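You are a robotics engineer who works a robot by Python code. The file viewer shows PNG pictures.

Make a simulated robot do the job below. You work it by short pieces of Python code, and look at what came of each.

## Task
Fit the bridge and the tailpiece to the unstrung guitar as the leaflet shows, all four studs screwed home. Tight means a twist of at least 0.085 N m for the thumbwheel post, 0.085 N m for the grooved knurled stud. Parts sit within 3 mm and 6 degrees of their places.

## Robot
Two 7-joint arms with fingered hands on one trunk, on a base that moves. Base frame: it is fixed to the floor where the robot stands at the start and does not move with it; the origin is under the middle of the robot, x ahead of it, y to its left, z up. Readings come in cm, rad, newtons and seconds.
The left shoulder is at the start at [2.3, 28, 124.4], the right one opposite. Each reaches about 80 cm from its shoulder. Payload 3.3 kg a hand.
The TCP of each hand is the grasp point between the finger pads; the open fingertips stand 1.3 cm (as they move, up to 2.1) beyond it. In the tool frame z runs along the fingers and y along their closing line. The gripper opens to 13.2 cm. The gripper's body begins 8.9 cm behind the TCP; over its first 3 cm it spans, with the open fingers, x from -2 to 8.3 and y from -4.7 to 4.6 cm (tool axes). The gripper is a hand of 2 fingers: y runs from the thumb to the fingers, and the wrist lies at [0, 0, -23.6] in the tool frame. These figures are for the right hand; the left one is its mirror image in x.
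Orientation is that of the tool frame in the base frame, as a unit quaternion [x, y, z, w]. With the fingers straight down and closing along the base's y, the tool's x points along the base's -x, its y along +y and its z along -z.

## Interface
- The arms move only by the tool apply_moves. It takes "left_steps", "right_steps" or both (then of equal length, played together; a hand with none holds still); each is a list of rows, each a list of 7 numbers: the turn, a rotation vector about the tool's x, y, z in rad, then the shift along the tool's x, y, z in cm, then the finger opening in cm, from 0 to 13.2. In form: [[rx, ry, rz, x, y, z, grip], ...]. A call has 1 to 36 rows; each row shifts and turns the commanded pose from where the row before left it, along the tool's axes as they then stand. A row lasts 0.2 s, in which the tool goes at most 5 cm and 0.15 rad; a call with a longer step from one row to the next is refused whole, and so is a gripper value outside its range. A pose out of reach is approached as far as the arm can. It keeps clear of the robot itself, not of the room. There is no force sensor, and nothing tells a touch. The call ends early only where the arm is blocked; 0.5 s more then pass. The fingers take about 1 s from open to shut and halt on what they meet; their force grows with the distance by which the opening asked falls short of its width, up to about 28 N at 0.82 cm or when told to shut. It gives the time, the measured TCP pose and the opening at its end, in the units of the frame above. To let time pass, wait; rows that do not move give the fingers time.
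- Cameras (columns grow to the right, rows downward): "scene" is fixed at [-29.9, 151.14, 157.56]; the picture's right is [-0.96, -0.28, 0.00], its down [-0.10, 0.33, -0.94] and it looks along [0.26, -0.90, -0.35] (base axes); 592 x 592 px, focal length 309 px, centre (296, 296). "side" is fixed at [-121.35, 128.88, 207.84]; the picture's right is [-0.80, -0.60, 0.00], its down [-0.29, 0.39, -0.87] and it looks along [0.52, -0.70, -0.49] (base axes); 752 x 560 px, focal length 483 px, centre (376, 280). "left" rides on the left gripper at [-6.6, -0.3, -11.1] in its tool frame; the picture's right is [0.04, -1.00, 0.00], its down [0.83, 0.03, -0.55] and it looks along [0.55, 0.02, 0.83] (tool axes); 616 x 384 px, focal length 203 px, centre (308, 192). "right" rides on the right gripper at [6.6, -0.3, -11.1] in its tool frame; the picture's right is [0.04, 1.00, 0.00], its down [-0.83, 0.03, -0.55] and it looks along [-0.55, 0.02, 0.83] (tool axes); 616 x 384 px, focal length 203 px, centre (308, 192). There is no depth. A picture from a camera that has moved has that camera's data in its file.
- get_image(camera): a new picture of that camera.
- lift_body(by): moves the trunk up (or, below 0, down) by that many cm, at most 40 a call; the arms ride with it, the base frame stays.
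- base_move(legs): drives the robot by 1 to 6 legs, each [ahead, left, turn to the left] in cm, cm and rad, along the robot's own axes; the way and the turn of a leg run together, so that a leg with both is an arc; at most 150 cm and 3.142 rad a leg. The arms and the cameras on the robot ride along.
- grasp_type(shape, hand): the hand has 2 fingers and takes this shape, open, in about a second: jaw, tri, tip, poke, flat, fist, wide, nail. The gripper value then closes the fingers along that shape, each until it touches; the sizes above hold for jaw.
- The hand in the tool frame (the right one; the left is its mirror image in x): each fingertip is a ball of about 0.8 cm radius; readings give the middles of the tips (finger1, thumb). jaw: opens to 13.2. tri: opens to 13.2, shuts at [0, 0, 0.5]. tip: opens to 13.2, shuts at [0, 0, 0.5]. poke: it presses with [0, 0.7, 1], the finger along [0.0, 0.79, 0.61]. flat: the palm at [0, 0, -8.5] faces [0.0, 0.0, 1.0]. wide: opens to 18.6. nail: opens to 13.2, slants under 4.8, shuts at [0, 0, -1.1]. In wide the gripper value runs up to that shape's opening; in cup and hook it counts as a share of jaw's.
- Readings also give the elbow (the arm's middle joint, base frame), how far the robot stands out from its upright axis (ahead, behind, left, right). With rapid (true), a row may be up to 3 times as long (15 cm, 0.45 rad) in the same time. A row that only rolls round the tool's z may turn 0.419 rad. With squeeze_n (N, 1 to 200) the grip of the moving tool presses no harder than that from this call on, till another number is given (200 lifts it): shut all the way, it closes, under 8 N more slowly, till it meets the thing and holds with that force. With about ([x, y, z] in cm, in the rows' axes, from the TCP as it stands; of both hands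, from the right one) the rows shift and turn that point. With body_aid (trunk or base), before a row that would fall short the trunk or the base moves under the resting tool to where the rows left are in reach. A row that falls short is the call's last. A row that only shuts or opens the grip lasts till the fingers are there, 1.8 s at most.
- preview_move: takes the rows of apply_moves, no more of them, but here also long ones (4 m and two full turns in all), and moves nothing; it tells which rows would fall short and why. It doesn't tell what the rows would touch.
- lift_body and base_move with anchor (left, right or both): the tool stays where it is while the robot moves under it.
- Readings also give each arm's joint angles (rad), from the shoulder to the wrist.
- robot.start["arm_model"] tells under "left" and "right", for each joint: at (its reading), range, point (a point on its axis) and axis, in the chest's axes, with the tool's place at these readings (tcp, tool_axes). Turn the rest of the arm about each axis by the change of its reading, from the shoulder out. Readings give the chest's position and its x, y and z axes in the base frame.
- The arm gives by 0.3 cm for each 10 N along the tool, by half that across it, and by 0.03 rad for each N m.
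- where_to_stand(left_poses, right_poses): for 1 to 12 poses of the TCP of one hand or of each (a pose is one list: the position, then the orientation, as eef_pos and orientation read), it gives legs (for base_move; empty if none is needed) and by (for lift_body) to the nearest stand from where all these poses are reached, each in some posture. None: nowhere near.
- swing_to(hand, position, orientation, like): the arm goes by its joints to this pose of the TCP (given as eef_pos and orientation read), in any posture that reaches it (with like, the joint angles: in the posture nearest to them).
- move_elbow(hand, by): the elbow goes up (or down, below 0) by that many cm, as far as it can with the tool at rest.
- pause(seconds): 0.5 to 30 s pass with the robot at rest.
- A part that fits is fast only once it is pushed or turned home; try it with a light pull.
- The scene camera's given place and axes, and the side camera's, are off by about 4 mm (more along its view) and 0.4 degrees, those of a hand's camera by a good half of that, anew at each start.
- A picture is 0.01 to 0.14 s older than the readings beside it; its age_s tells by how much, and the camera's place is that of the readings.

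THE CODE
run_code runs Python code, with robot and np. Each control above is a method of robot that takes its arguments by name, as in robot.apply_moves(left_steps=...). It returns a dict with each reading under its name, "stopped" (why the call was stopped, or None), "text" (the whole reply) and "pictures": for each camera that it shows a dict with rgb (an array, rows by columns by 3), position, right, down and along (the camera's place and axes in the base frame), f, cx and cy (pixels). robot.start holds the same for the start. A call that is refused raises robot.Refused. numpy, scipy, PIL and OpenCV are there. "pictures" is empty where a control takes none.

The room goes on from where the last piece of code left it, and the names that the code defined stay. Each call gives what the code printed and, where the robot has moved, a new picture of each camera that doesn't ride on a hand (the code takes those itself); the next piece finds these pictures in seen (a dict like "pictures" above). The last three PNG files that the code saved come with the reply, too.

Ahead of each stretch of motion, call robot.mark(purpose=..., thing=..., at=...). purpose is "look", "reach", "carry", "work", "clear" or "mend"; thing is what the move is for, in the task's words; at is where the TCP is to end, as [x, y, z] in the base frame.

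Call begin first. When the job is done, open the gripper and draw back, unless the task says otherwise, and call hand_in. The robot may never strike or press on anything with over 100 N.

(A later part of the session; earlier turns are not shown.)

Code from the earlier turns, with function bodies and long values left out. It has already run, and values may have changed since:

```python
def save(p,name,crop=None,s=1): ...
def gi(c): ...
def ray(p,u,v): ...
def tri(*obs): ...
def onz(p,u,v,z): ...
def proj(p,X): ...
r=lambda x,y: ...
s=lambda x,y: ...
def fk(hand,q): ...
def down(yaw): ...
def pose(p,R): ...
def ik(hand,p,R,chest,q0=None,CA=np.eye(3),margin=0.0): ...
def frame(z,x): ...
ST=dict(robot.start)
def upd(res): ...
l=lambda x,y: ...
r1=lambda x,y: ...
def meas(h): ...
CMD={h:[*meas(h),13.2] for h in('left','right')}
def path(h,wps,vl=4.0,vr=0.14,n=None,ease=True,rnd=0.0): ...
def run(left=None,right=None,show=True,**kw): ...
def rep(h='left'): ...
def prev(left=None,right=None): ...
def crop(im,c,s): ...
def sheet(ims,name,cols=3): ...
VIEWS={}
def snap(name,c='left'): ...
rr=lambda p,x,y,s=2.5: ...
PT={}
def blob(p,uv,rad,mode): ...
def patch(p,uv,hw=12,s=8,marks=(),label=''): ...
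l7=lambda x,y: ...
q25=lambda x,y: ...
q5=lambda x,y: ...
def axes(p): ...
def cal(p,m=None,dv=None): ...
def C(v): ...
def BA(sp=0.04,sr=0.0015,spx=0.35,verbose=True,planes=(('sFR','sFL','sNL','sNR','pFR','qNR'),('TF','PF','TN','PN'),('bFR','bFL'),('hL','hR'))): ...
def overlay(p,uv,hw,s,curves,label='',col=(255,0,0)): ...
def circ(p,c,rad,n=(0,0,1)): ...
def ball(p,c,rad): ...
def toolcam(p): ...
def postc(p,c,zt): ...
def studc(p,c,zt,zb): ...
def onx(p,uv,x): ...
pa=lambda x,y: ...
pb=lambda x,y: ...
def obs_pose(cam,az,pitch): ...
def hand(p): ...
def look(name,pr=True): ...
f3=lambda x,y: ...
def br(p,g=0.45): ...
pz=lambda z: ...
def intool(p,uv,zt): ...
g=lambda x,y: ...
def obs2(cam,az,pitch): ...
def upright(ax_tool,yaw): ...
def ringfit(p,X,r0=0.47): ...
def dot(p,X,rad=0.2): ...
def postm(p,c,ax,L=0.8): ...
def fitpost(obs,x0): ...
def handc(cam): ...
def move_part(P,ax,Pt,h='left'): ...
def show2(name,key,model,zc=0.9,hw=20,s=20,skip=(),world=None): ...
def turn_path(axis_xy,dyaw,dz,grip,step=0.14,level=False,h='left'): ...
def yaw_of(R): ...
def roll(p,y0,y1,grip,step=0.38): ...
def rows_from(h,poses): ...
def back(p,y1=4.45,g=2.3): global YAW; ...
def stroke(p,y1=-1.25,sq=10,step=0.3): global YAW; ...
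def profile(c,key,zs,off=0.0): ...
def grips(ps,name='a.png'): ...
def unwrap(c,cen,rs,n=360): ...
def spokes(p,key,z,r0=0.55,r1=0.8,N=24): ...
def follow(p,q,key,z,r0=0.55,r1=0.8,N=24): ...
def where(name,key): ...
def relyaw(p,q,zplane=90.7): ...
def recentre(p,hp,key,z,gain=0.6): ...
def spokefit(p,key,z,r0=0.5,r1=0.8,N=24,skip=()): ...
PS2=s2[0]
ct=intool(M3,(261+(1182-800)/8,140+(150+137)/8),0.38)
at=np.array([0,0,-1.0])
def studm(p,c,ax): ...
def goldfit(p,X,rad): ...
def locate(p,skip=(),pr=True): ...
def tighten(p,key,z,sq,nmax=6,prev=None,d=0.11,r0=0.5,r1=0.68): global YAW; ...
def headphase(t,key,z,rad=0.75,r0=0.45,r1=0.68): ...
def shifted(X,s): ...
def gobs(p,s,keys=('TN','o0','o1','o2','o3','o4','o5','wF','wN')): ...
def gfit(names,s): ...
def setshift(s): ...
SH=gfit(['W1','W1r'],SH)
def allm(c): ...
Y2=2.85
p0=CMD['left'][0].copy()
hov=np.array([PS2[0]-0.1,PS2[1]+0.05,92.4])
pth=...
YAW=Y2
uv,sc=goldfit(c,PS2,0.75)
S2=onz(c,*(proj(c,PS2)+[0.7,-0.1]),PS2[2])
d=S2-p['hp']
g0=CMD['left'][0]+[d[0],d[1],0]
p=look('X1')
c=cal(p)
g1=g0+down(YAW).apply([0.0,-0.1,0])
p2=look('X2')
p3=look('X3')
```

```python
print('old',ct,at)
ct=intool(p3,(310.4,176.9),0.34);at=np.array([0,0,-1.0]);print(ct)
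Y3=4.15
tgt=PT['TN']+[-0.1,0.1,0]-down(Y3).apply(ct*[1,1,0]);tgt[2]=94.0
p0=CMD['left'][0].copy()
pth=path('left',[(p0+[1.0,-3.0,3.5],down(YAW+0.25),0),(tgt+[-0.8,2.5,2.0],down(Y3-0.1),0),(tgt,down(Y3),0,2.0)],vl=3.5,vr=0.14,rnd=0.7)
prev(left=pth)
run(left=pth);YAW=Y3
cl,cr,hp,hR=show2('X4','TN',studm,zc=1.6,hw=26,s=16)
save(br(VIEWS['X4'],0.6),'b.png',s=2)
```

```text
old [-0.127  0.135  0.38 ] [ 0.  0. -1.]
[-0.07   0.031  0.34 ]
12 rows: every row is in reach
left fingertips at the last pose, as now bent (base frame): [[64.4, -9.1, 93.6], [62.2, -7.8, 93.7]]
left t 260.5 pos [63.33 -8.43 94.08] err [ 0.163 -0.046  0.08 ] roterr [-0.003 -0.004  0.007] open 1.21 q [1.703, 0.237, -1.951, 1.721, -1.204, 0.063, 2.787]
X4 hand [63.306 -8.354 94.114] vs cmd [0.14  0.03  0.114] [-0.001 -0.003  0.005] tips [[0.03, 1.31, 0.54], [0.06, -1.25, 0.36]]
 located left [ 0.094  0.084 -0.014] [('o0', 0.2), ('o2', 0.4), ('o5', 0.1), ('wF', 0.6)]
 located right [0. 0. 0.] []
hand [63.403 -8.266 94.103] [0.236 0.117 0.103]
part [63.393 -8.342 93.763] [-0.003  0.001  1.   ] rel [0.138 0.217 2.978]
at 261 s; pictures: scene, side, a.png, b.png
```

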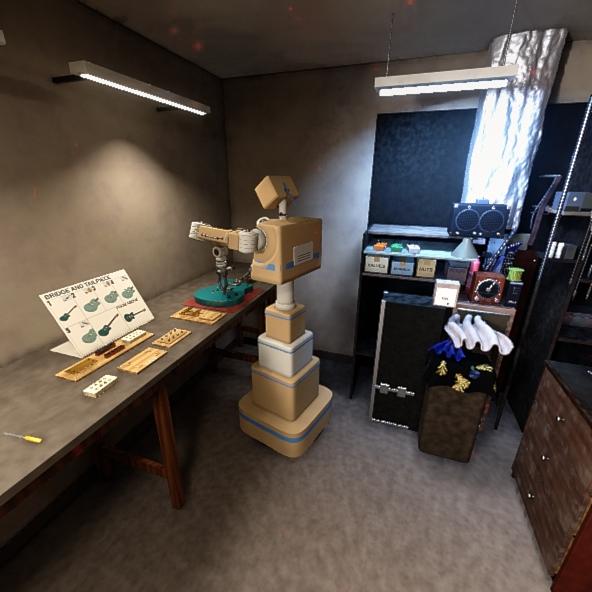

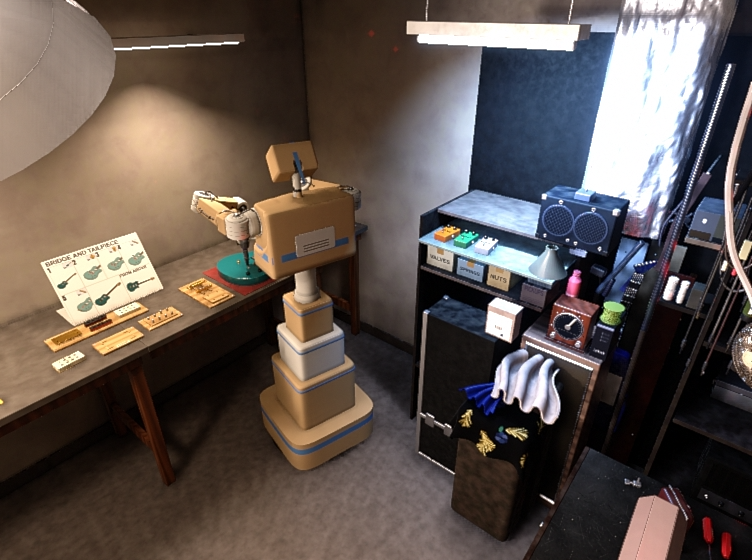

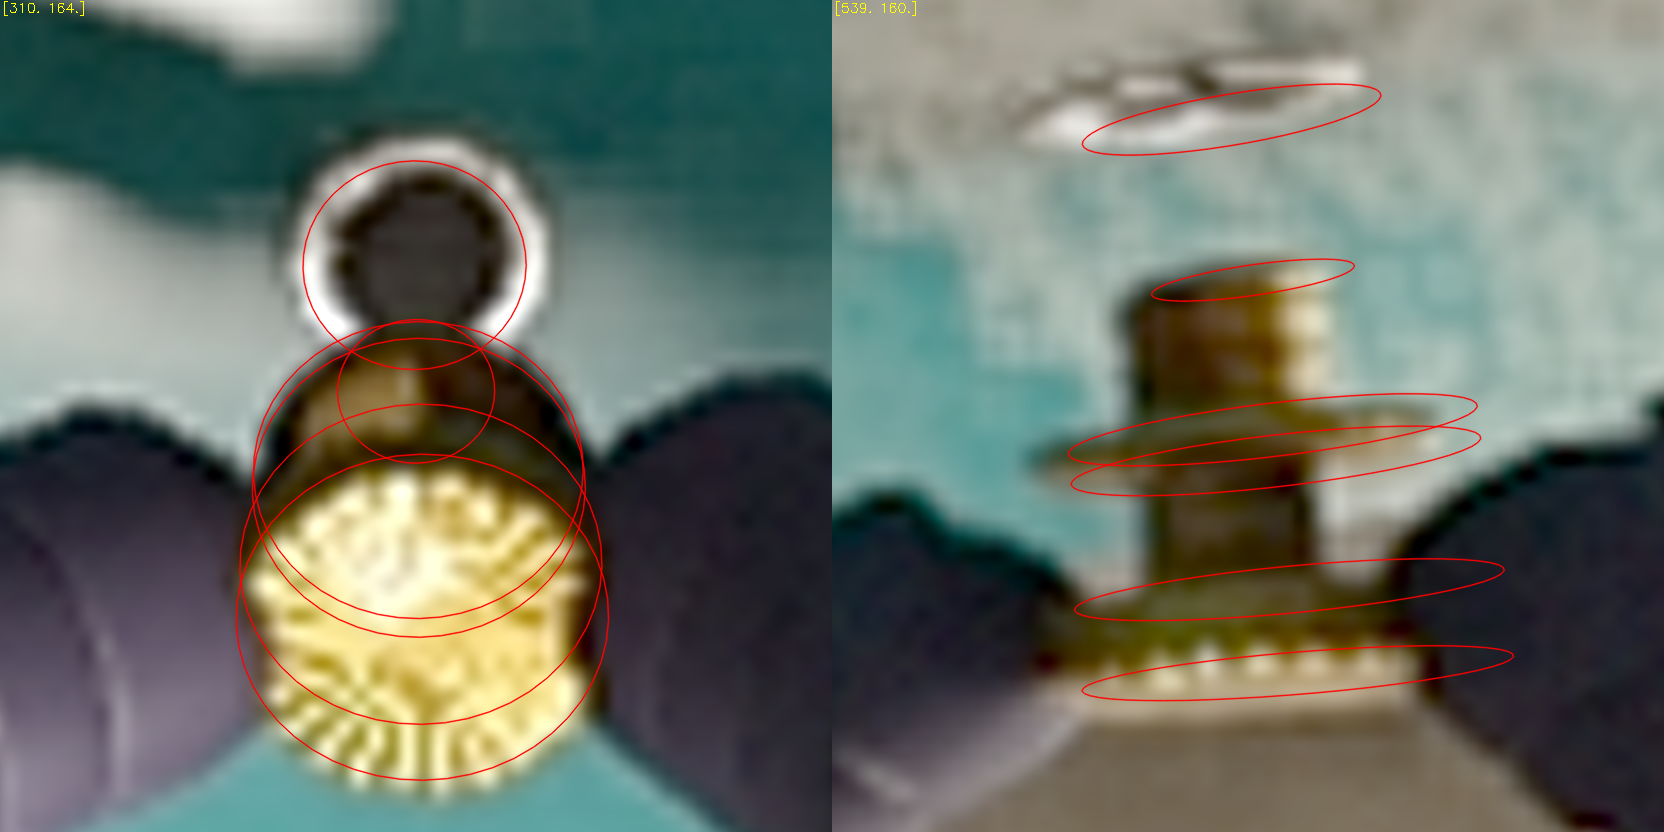

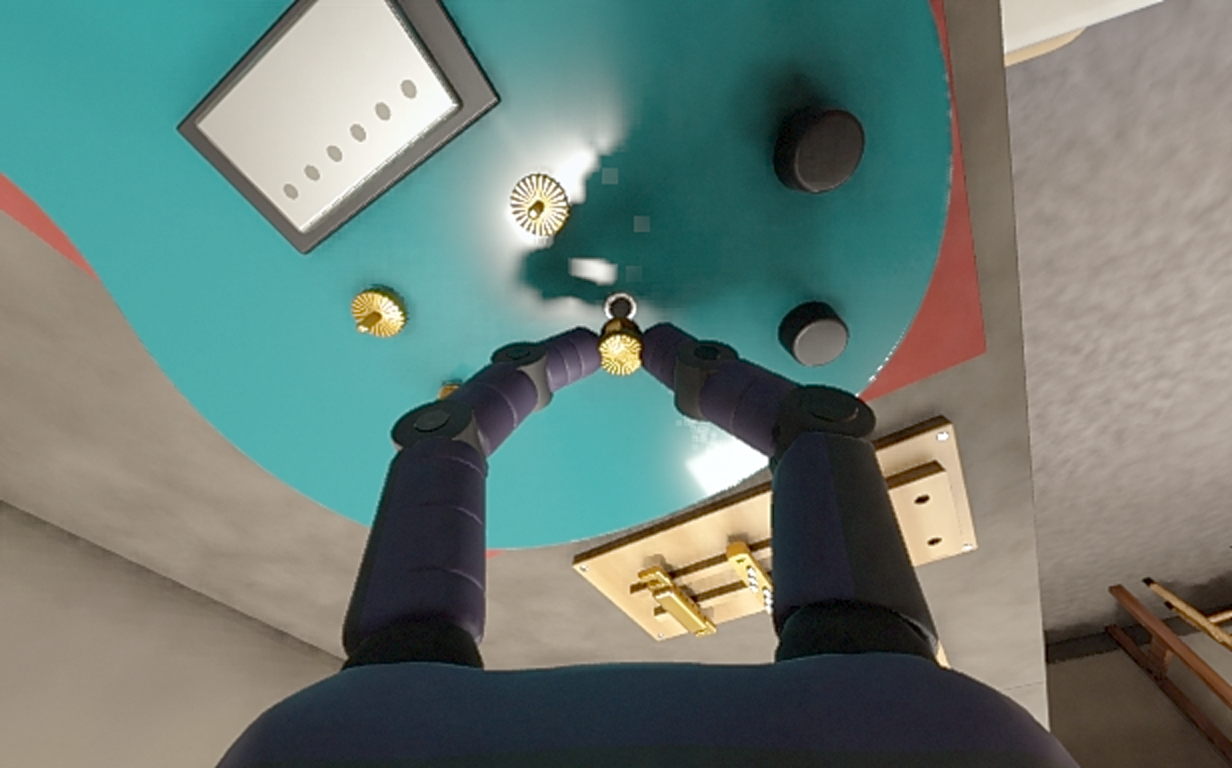

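```python
SH=gfit(['W1','W1r','X4','X4r'],SH);setshift(SH)
def anch(name,key,model,zc=1.6,hw=26,s=16,world=None):
    L_=VIEWS[name];R_=VIEWS[name+'r']
    cl=locate(L_);cr=locate(R_,skip=['o0'])
    hp,hR=handc(cl);print('hand',hp,hp-CMD['left'][0])
    c2,ax2=(hp+hR.apply(ct),hR.apply(at)) if world is None else (np.array(world),np.array([0,0,1.]))
    print('part',c2,ax2,'rel',c2-PT[key])
    ex=lambda c:postm(c,PT['PN']+[0,0,.5],[0,0,1],0)
    sheet([overlay(br(c,g_),proj(c,PT[key]+[0,0,zc]).round(),hw,s,model(c,c2,ax2)+[circ(c,PT[key],0.53)]+ex(c),label=str(proj(c,PT[key]+[0,0,zc]).round())) for c,g_ in((cl,0.6),(cr,0.5))],'a.png')
    return cl,cr,hp,hR
cl,cr,hp,hR=anch('X4','TN',studm)
```

```text
shift [ 0.605 -0.243 -0.021] sd [0.06  0.072 0.003]
W1 [ 0.001 -0.14  -0.011] [('TN', array([-0.1,  0.3])), ('o0', array([ 0.1, -0.2])), ('o1', array([-0.1, -0.1])), ('o2', array([0., 0.])), ('o3', array([-0.1, -0.1])), ('o4', array([-0.2, -0.4])), ('o5', array([ 0.1, -0. ])), ('wF', array([0.4, 1.1]))]
W1r [-0.024  0.04   0.056] [('TN', array([0., 0.]))]
X4 [ 0.06  -0.015 -0.017] [('TN', array([-0.2,  0.3])), ('o0', array([0.2, 0.4])), ('o1', array([ 0.1, -1.2])), ('o2', array([-0.1, -0.2])), ('o3', array([ 0.3, -1. ])), ('o4', array([ 0.3, -1. ])), ('o5', array([-0.2,  0.1])), ('wF', array([-0.2,  0.4]))]
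X4r [-0.027  0.043  0.057] [('TN', array([0., 0.]))]
 located left [ 0.067 -0.016 -0.012] [('TN', 0.3), ('o0', 0.4), ('o2', 0.3), ('o5', 0.2), ('wF', 0.4)]
 located right [-0.027  0.044  0.061] [('TN', 0.0)]
hand [63.375 -8.367 94.104] [0.208 0.017 0.104]
part [63.365 -8.443 93.764] [-0.003  0.001  1.   ] rel [0.172 0.227 2.979]
at 261 s; pictures: a.png
```

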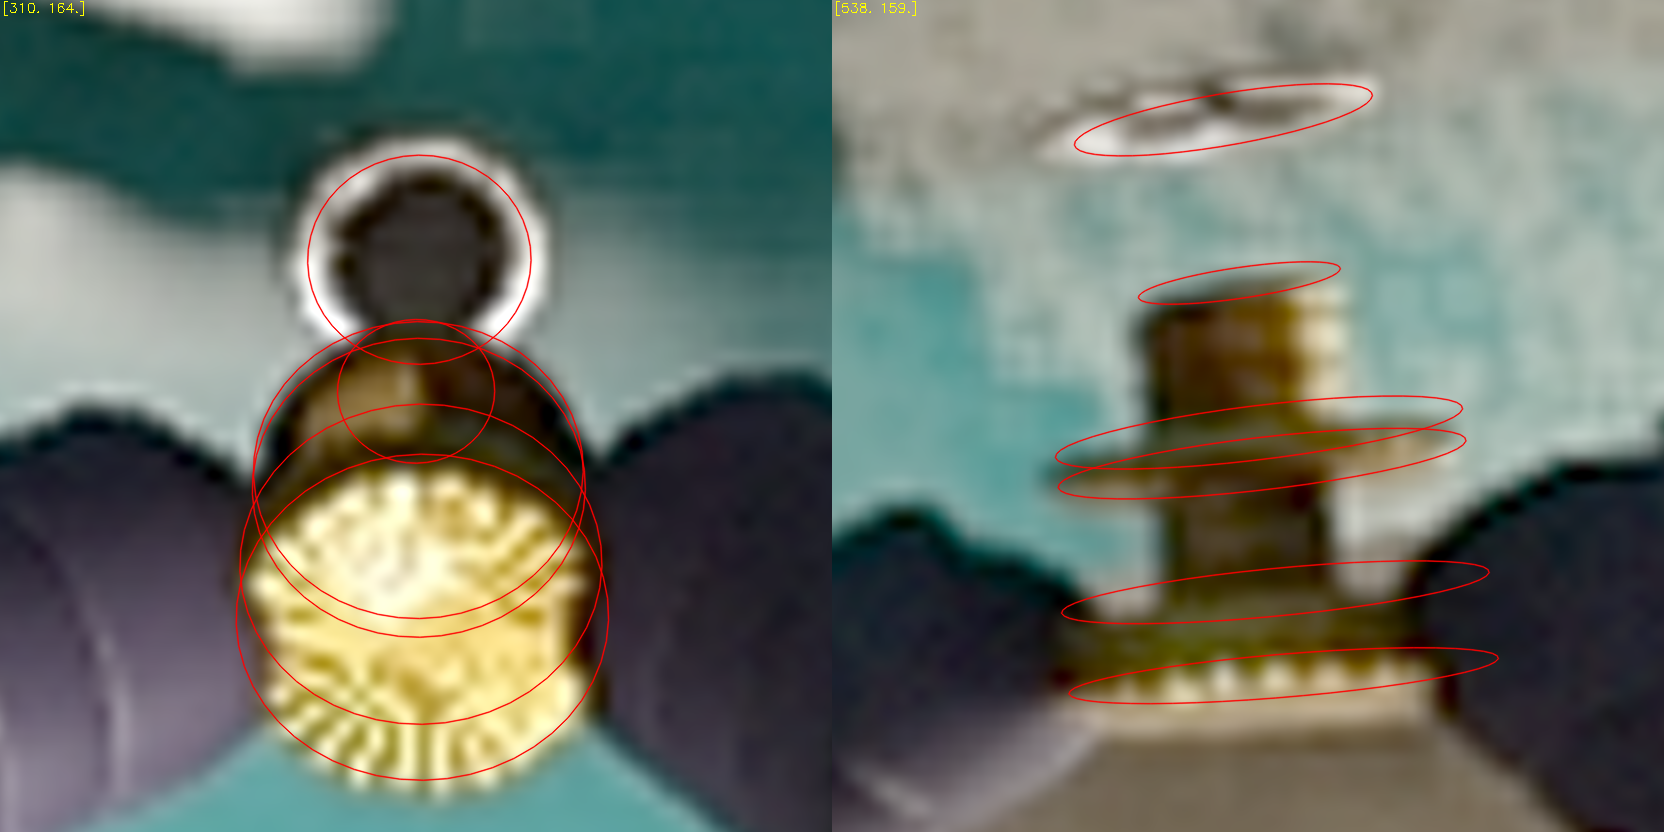

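```python
ct=ct+[0.03,0,-0.03]
q=CMD['left'][0]+[-0.185,-0.25,-0.6]
run(left=path('left',[(q,down(YAW),0)],vl=0.4))
look('X5');snap('X5r','right')
cl,cr,hp,hR=anch('X5','TN',studm,zc=1.3)
```

```text
left t 261.5 pos [63.21 -8.65 93.54] err [ 0.228 -0.016  0.14 ] roterr [-0.003 -0.004  0.008] open 1.21 q [1.688, 0.225, -1.955, 1.707, -1.199, 0.054, 2.787]
X5 hand [63.06  -8.752 93.466] vs cmd [ 0.078 -0.118  0.066] [-0.001 -0.002  0.003] tips [[0.03, 1.31, 0.54], [0.06, -1.25, 0.36]]
 located left [ 0.178  0.079 -0.023] [('o0', 0.4), ('o2', 0.1), ('o5', 0.7), ('wF', 1.0), ('wN', 0.9)]
 located right [-0.025  0.046  0.076] [('TN', 0.0)]
hand [63.227 -8.663 93.444] [ 0.245 -0.029  0.044]
part [63.233 -8.713 93.134] [-0.002  0.     1.   ] rel [ 0.04  -0.044  2.35 ]
at 261 s; pictures: scene, side, a.png
```

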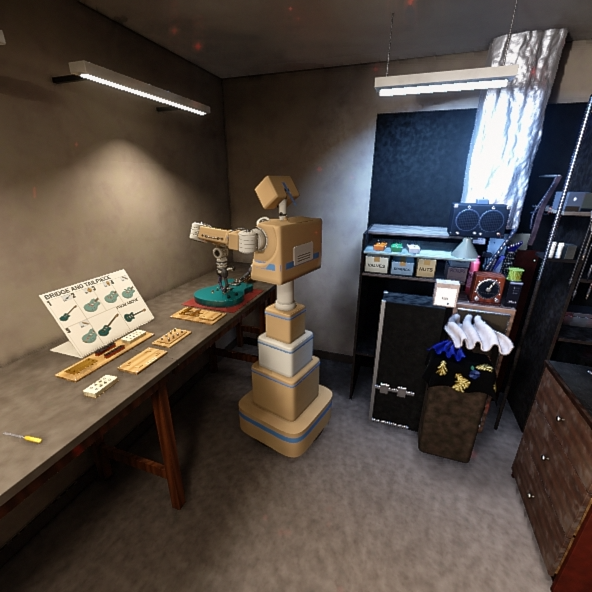

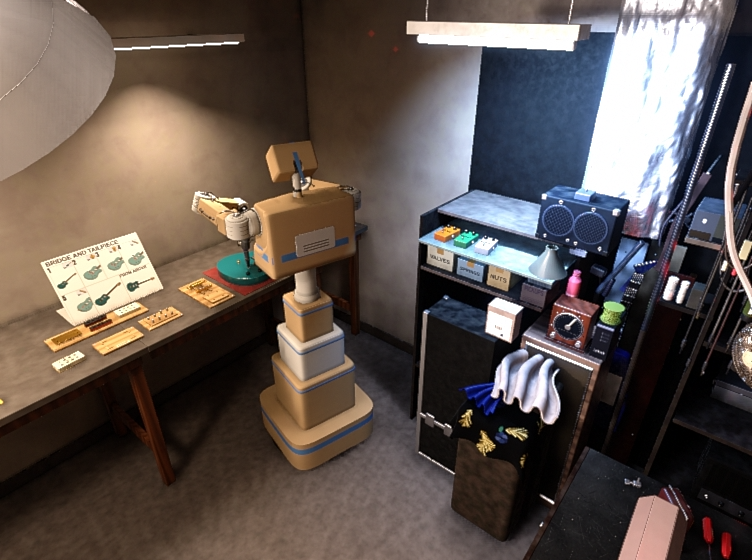

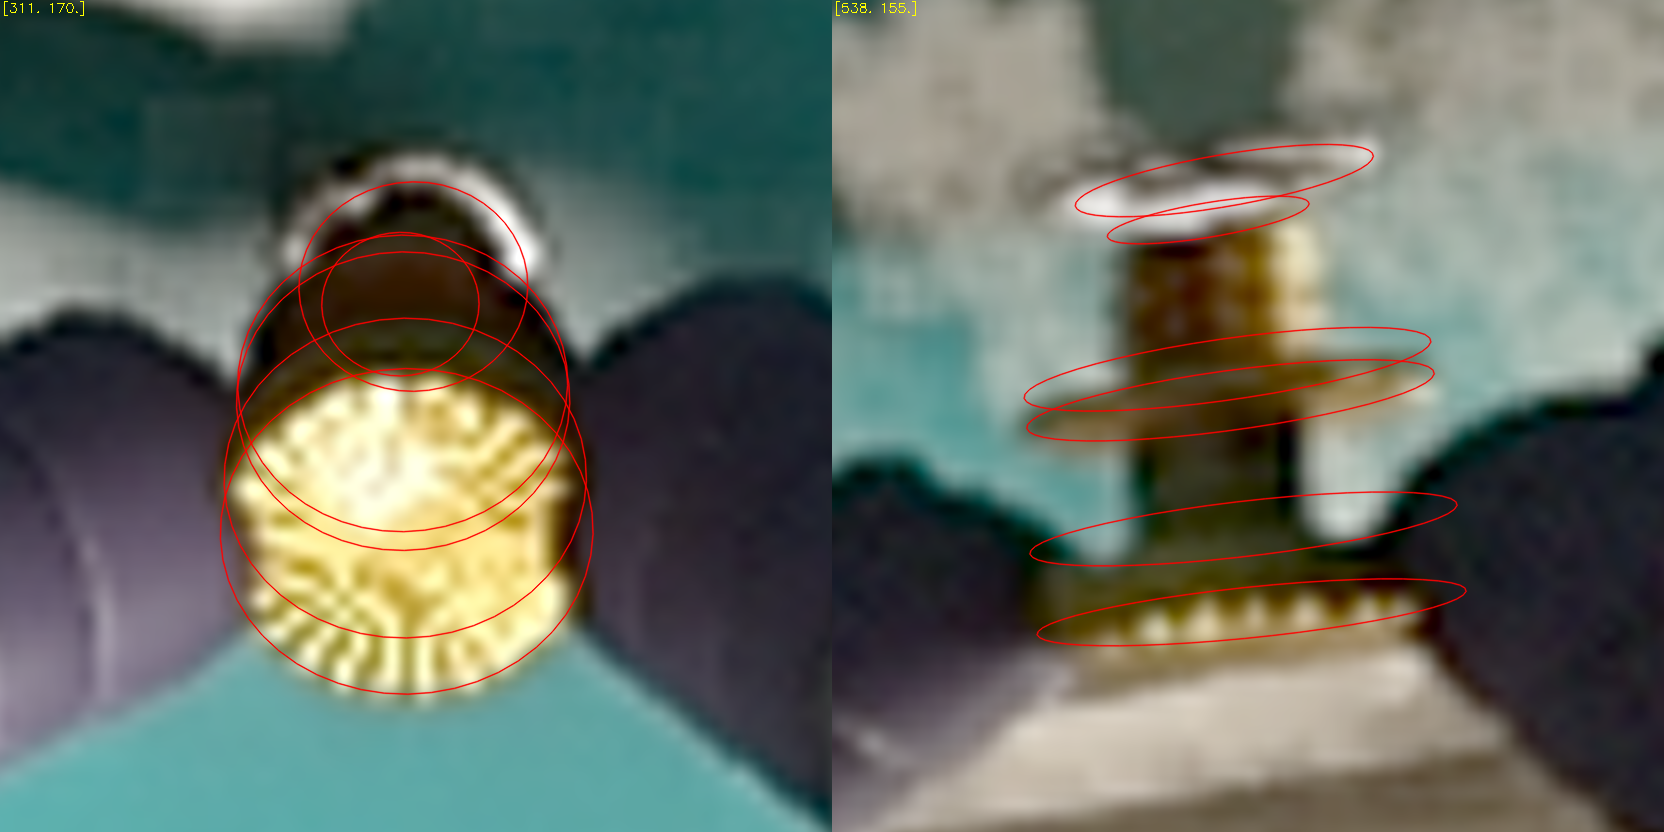

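```python
q=CMD['left'][0]+[-0.07,0.0,-0.63]
run(left=path('left',[(q+[0,0,0.45],down(YAW),0),(q,down(YAW),0)],vl=0.25))
look('X6');snap('X6r','right')
def anch2(name,key,model,zc=1.0,hw=26,s=16,world=None,dvr=None):
    L_=VIEWS[name];R_=VIEWS[name+'r']
    cl=locate(L_,skip=[key]);cr=cal(R_,dv=np.r_[-0.025,0.046,0.076,0,0,0]) if dvr is None else dvr
    hp,hR=handc(cl);print('hand',hp,hp-CMD['left'][0])
    c2,ax2=(hp+hR.apply(ct),hR.apply(at)) if world is None else (np.array(world),np.array([0,0,1.]))
    print('part',c2,ax2,'rel',c2-PT[key])
    sheet([overlay(br(c,g_),proj(c,PT[key]+[0,0,zc]).round(),hw,s,model(c,c2,ax2)+[circ(c,PT[key],0.53)],label=str(proj(c,PT[key]+[0,0,zc]).round())) for c,g_ in((cl,0.6),(cr,0.5))],'a.png')
    return cl,cr,hp,hR
CR=cr
cl,cr,hp,hR=anch2('X6','TN',studm,dvr={**CR,'rgb':VIEWS['X6r']['rgb']})
```

```text
left t 262.7 pos [63.   -8.61 93.02] err [0.088 0.024 0.25 ] roterr [-0.002 -0.005  0.008] open 1.2 q [1.674, 0.222, -1.962, 1.7, -1.192, 0.038, 2.784]
X6 hand [63.304 -8.6   92.858] vs cmd [0.392 0.034 0.088] [ 0.001 -0.004  0.005] tips [[0.03, 1.31, 0.54], [0.06, -1.25, 0.36]]
 located left [-0.086 -0.038 -0.044] [('o0', 0.4), ('o2', 0.1), ('o5', 0.1), ('wF', 0.8), ('wN', 0.8)]
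hand [63.212 -8.635 92.813] [ 0.3   -0.001  0.043]
part [63.218 -8.685 92.503] [-0.003 -0.001  1.   ] rel [ 0.025 -0.016  1.718]
at 263 s; pictures: scene, side, a.png
```

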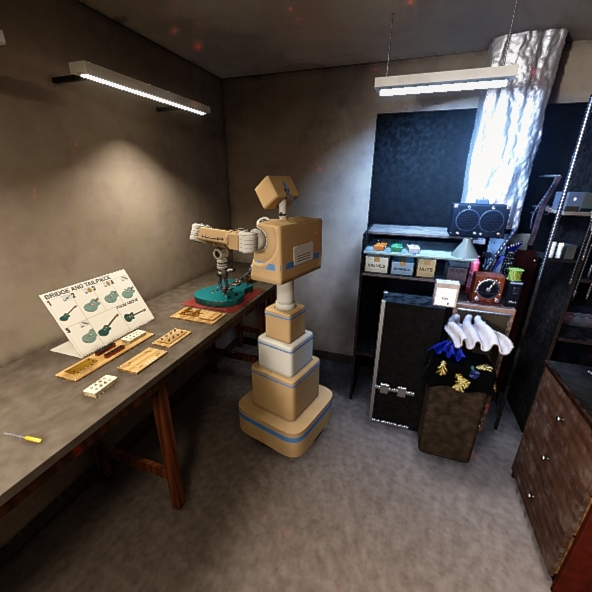

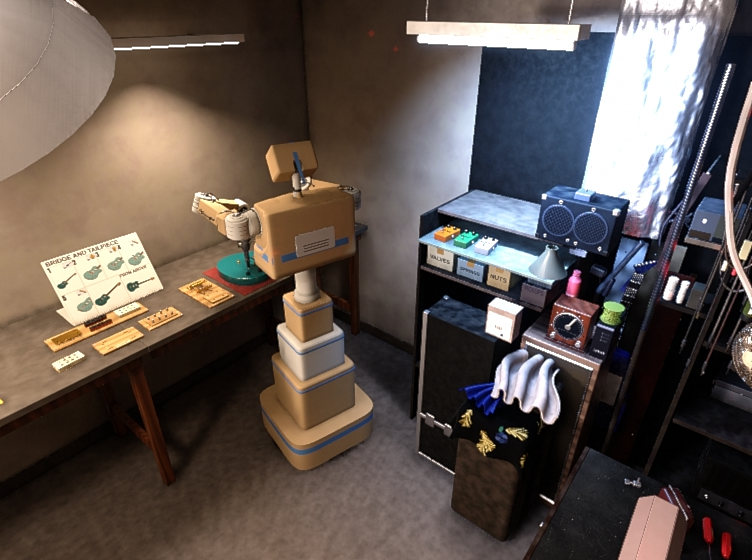

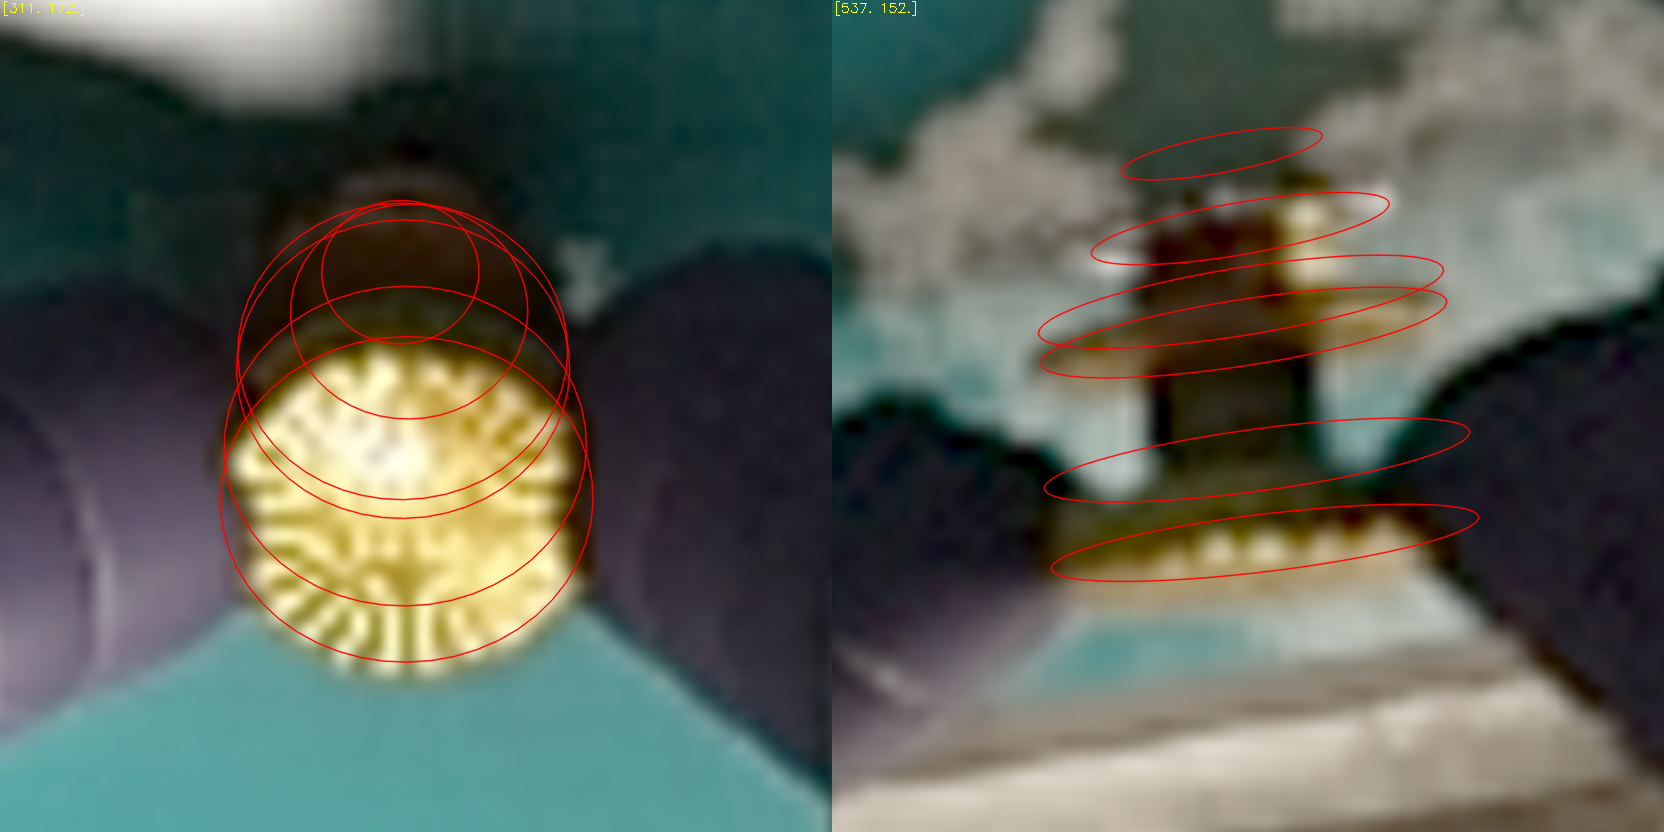

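```python
robot.mark(purpose='work',thing='second grooved knurled stud',at=[float(PT['TN'][0]),float(PT['TN'][1]),92.7])
q0=CMD['left'][0].copy();pA=np.array([62.99,-8.60,92.62])
rows=roll(q0,YAW,-1.45,0,step=0.3);n=len(rows)
rows=[(q0+(pA-q0)*np.array([min(1,2*(i+1)/n)]*2+[min(1,1.5*(i+1)/n)]),r[1],0) for i,r in enumerate(rows)]
prev(left=rows)
run(left=rows,squeeze_n=12);TOT=YAW+1.45;YAW=-1.45
look('X7');snap('X7r','right');print(VIEWS['X7r']['position'],VIEWS['X5r']['position'])
cl,cr,hp,hR=anch2('X7','TN',studm,dvr={**CR,'rgb':VIEWS['X7r']['rgb']})
```

```text
20 rows: every row is in reach
left fingertips at the last pose, as now bent (base frame): [[64.4, -8.5, 92.2], [61.8, -8.8, 92.3]]
left t 267.0 pos [63.12 -8.63 92.71] err [ 0.13 -0.03  0.09] roterr [0.    0.    0.005] open 1.21 q [1.859, 0.105, -2.292, 1.738, -0.85, 0.166, -2.695]
X7 hand [63.112 -8.744 92.691] vs cmd [ 0.122 -0.144  0.071] [-0.001 -0.001  0.002] tips [[0.01, 1.24, 0.43], [0.06, -1.25, 0.36]]
[ 46.87 -28.28  97.63] [ 46.89 -28.28  97.63]
 located left [0.072 0.118 0.081] [('wF', 0.3), ('wN', 0.1)]
hand [63.185 -8.624 92.773] [ 0.195 -0.024  0.153]
part [63.221 -8.66  92.463] [-0.001  0.001  1.   ] rel [0.028 0.009 1.678]
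at 267 s; pictures: scene, side, a.png
```

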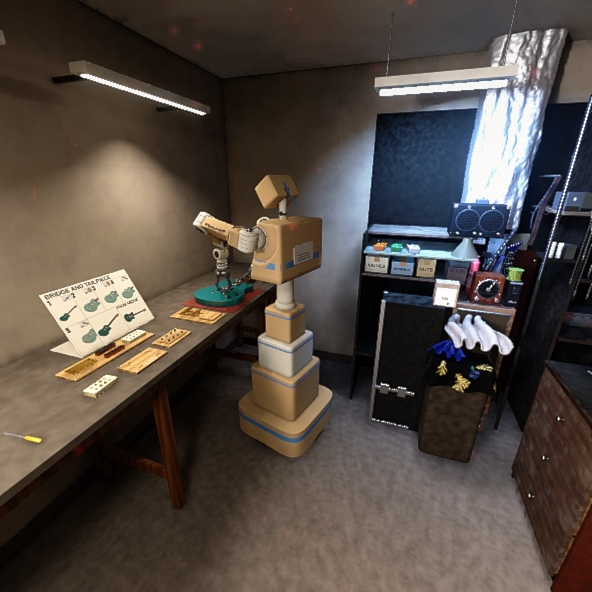

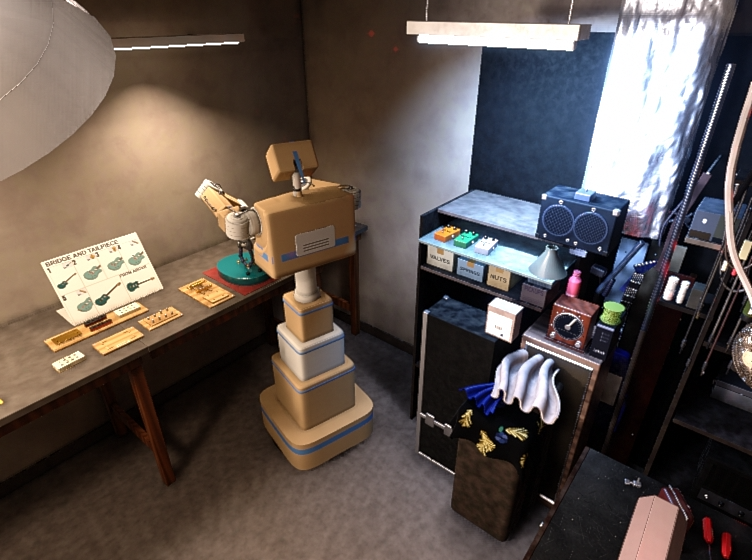

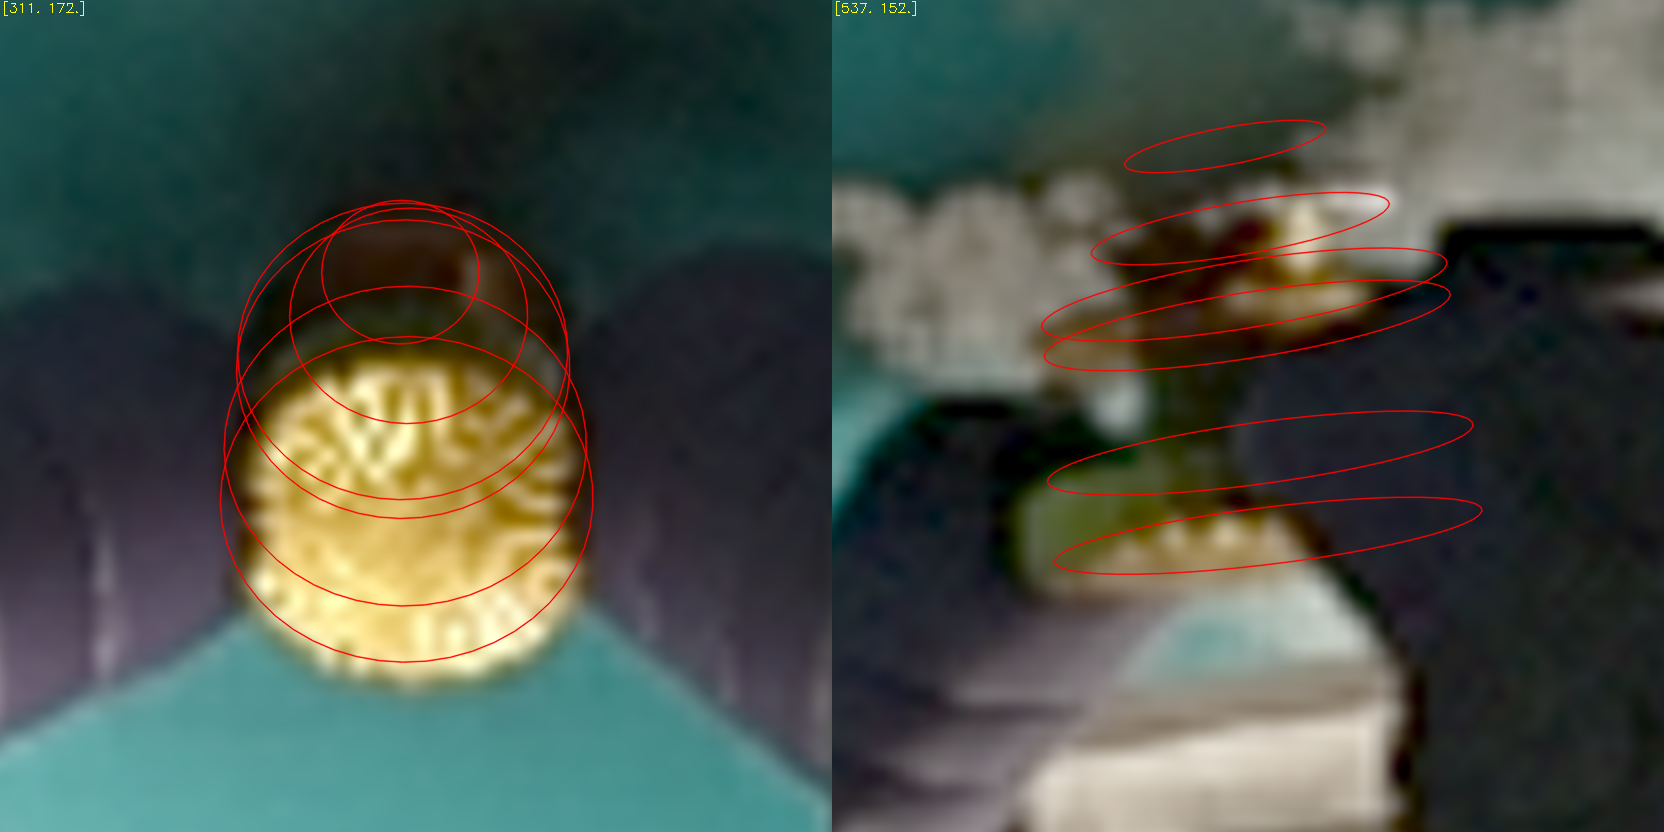

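```python
pA=np.array([62.98,-8.63,92.7])
back(pA,4.15,g=2.5)
look('X8');snap('X8r','right')
cl,cr,hp,hR=anch2('X8','TN',studm,world=PT['TN']+[0,0,1.75],dvr={**CR,'rgb':VIEWS['X8r']['rgb']})
```

```text
X8 hand [63.102 -8.785 92.741] vs cmd [ 0.122 -0.155  0.041] [ 0.004 -0.003  0.005] tips [[-0.03, 1.98, 0.46], [-0.01, -2.12, 0.56]]
 located left [ 0.118  0.082 -0.016] [('o0', 0.6), ('o2', 0.2), ('o5', 0.0), ('wF', 0.6), ('wN', 0.9)]
hand [63.213 -8.696 92.727] [ 0.233 -0.066  0.027]
part [63.193 -8.669 92.535] [0. 0. 1.] rel [0.   0.   1.75]
at 272 s; pictures: scene, side, a.png
```

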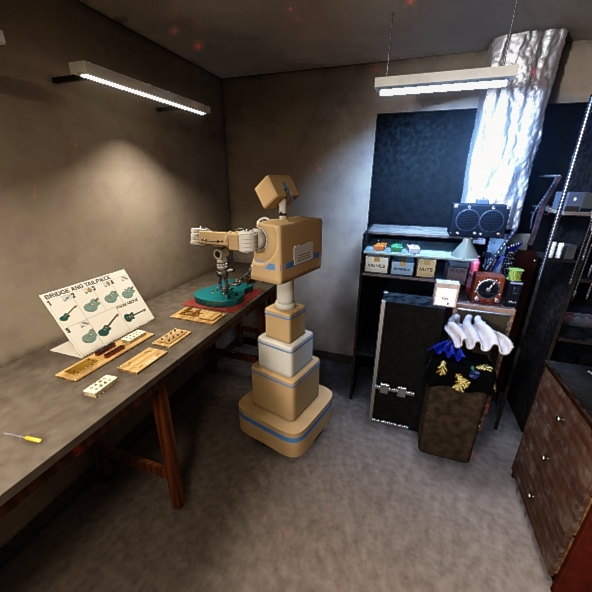

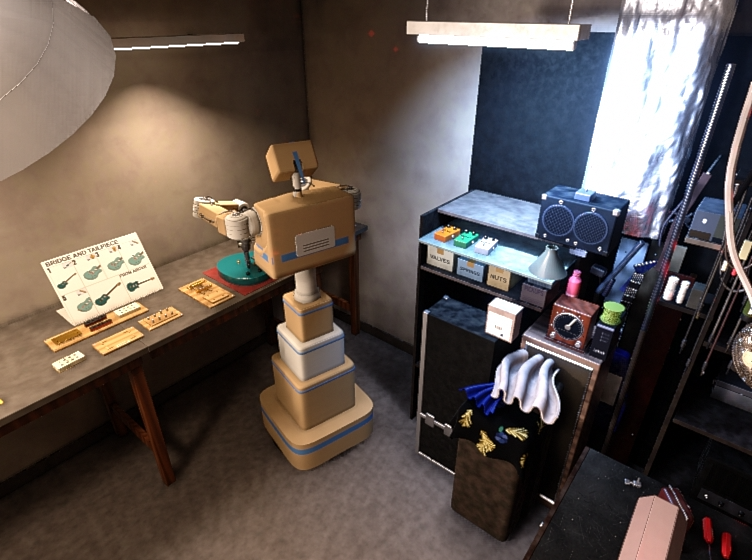

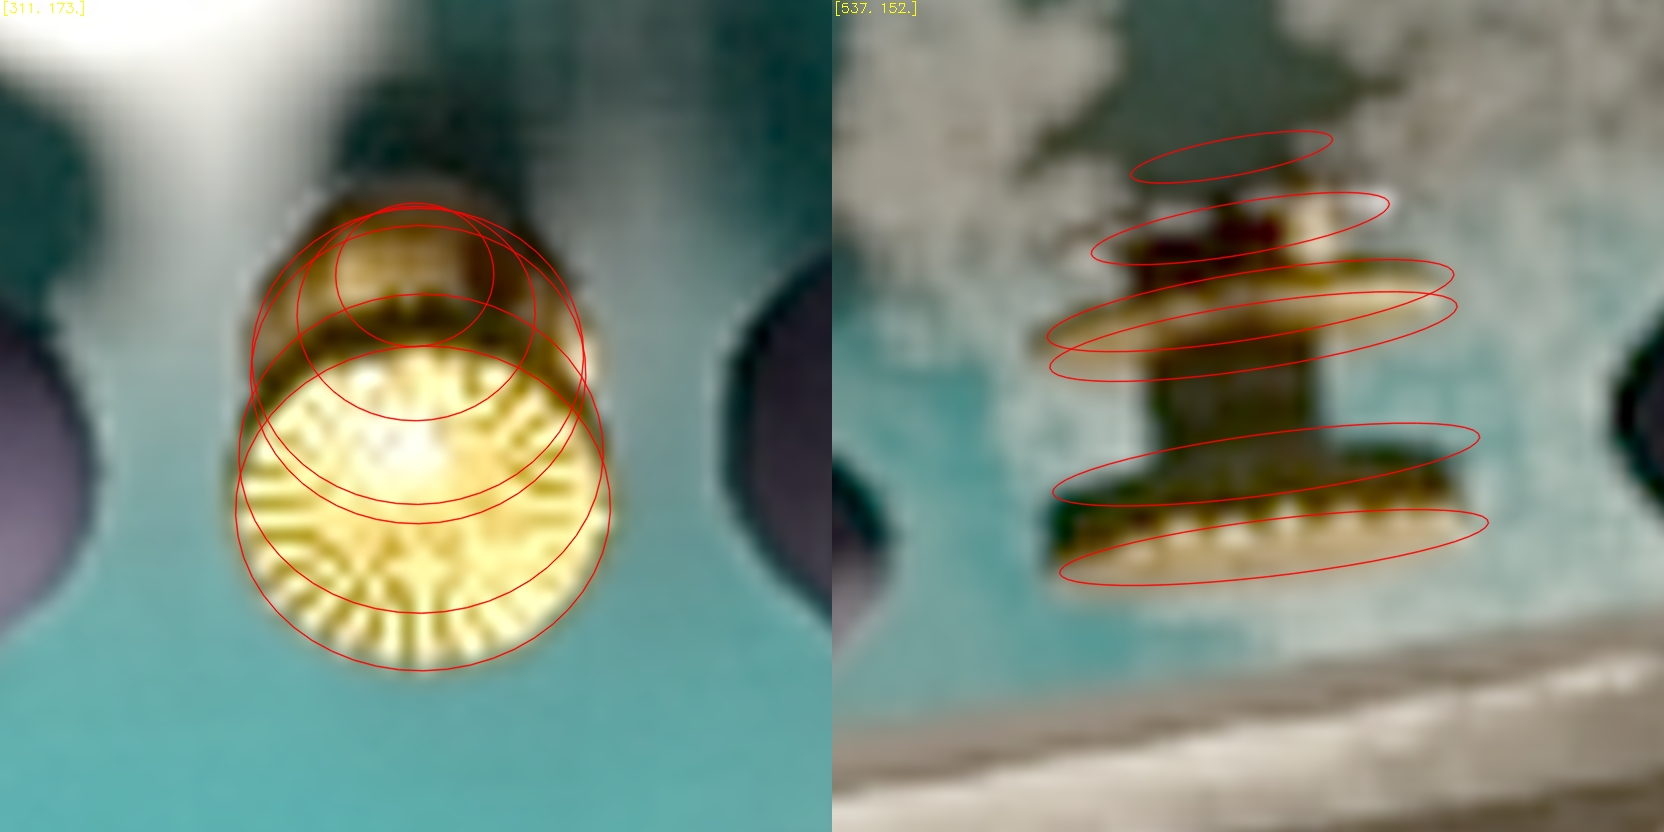

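```python
def stroke2(p,y1,sq=12,step=0.3):
    global YAW,TOT
    p=np.array(p,float);d=YAW-y1
    run(left=[(p,down(YAW),0)],squeeze_n=sq,show=False)
    o0=ST['left_opening']
    rows=roll(p,YAW,y1,0,step=step);n=len(rows)
    run(left=[(p-[0,0,0.125*d/6.283*(i+1)/n],r[1],0) for i,r in enumerate(rows)],show=False);YAW=y1;TOT+=d
    print('stroke: opening',o0,'->',ST['left_opening'],'total',round(TOT,2))
pA=np.array([62.97,-8.62,92.78])
stroke2(pA,-1.45);a=look('X9')
pA=pA-[0,0,0.11];back(pA,4.15,g=2.5);b=look('X10');snap('X10r','right')
stroke2(pA,-1.45);c_=look('X11')
pA=pA-[0,0,0.11];back(pA,4.15,g=2.5);look('X12');snap('X12r','right')
cl,cr,hp,hR=anch2('X12','TN',studm,world=PT['TN']+[0,0,1.53],dvr={**CR,'rgb':VIEWS['X12r']['rgb']})
grips([a,b,c_,VIEWS['X12']],'b.png')
```

```text
stroke: opening 1.09 -> 1.07 total 11.2
X9 hand [62.984 -8.805 92.6  ] vs cmd [ 0.014 -0.185 -0.069] [ 0.    -0.003  0.   ] tips [[0.01, 1.29, 0.33], [0.01, -1.25, 0.6]]
X10 hand [63.111 -8.693 92.583] vs cmd [ 0.141 -0.073 -0.087] [ 0.    -0.006  0.008] tips [[-0.03, 1.97, 0.56], [-0.13, -2.05, 0.41]]
stroke: opening 1.21 -> 1.12 total 16.8
X11 hand [63.207 -8.726 92.477] vs cmd [ 0.237 -0.106 -0.082] [-0.002 -0.004 -0.001] tips [[-0.03, 1.19, 0.57], [-0.01, -1.34, 0.38]]
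X12 hand [63.127 -8.783 92.529] vs cmd [ 0.157 -0.163 -0.031] [-0.001 -0.006  0.006] tips [[0.02, 2.03, 0.41], [-0.03, -2.13, 0.44]]
 located left [ 0.062  0.113 -0.082] [('o0', 0.3), ('o2', 0.3), ('o5', 0.0), ('wF', 0.5), ('wN', 1.2)]
hand [63.187 -8.664 92.449] [ 0.217 -0.044 -0.111]
part [63.193 -8.669 92.315] [0. 0. 1.] rel [0.   0.   1.53]
at 292 s; pictures: scene, side, a.png, b.png
```

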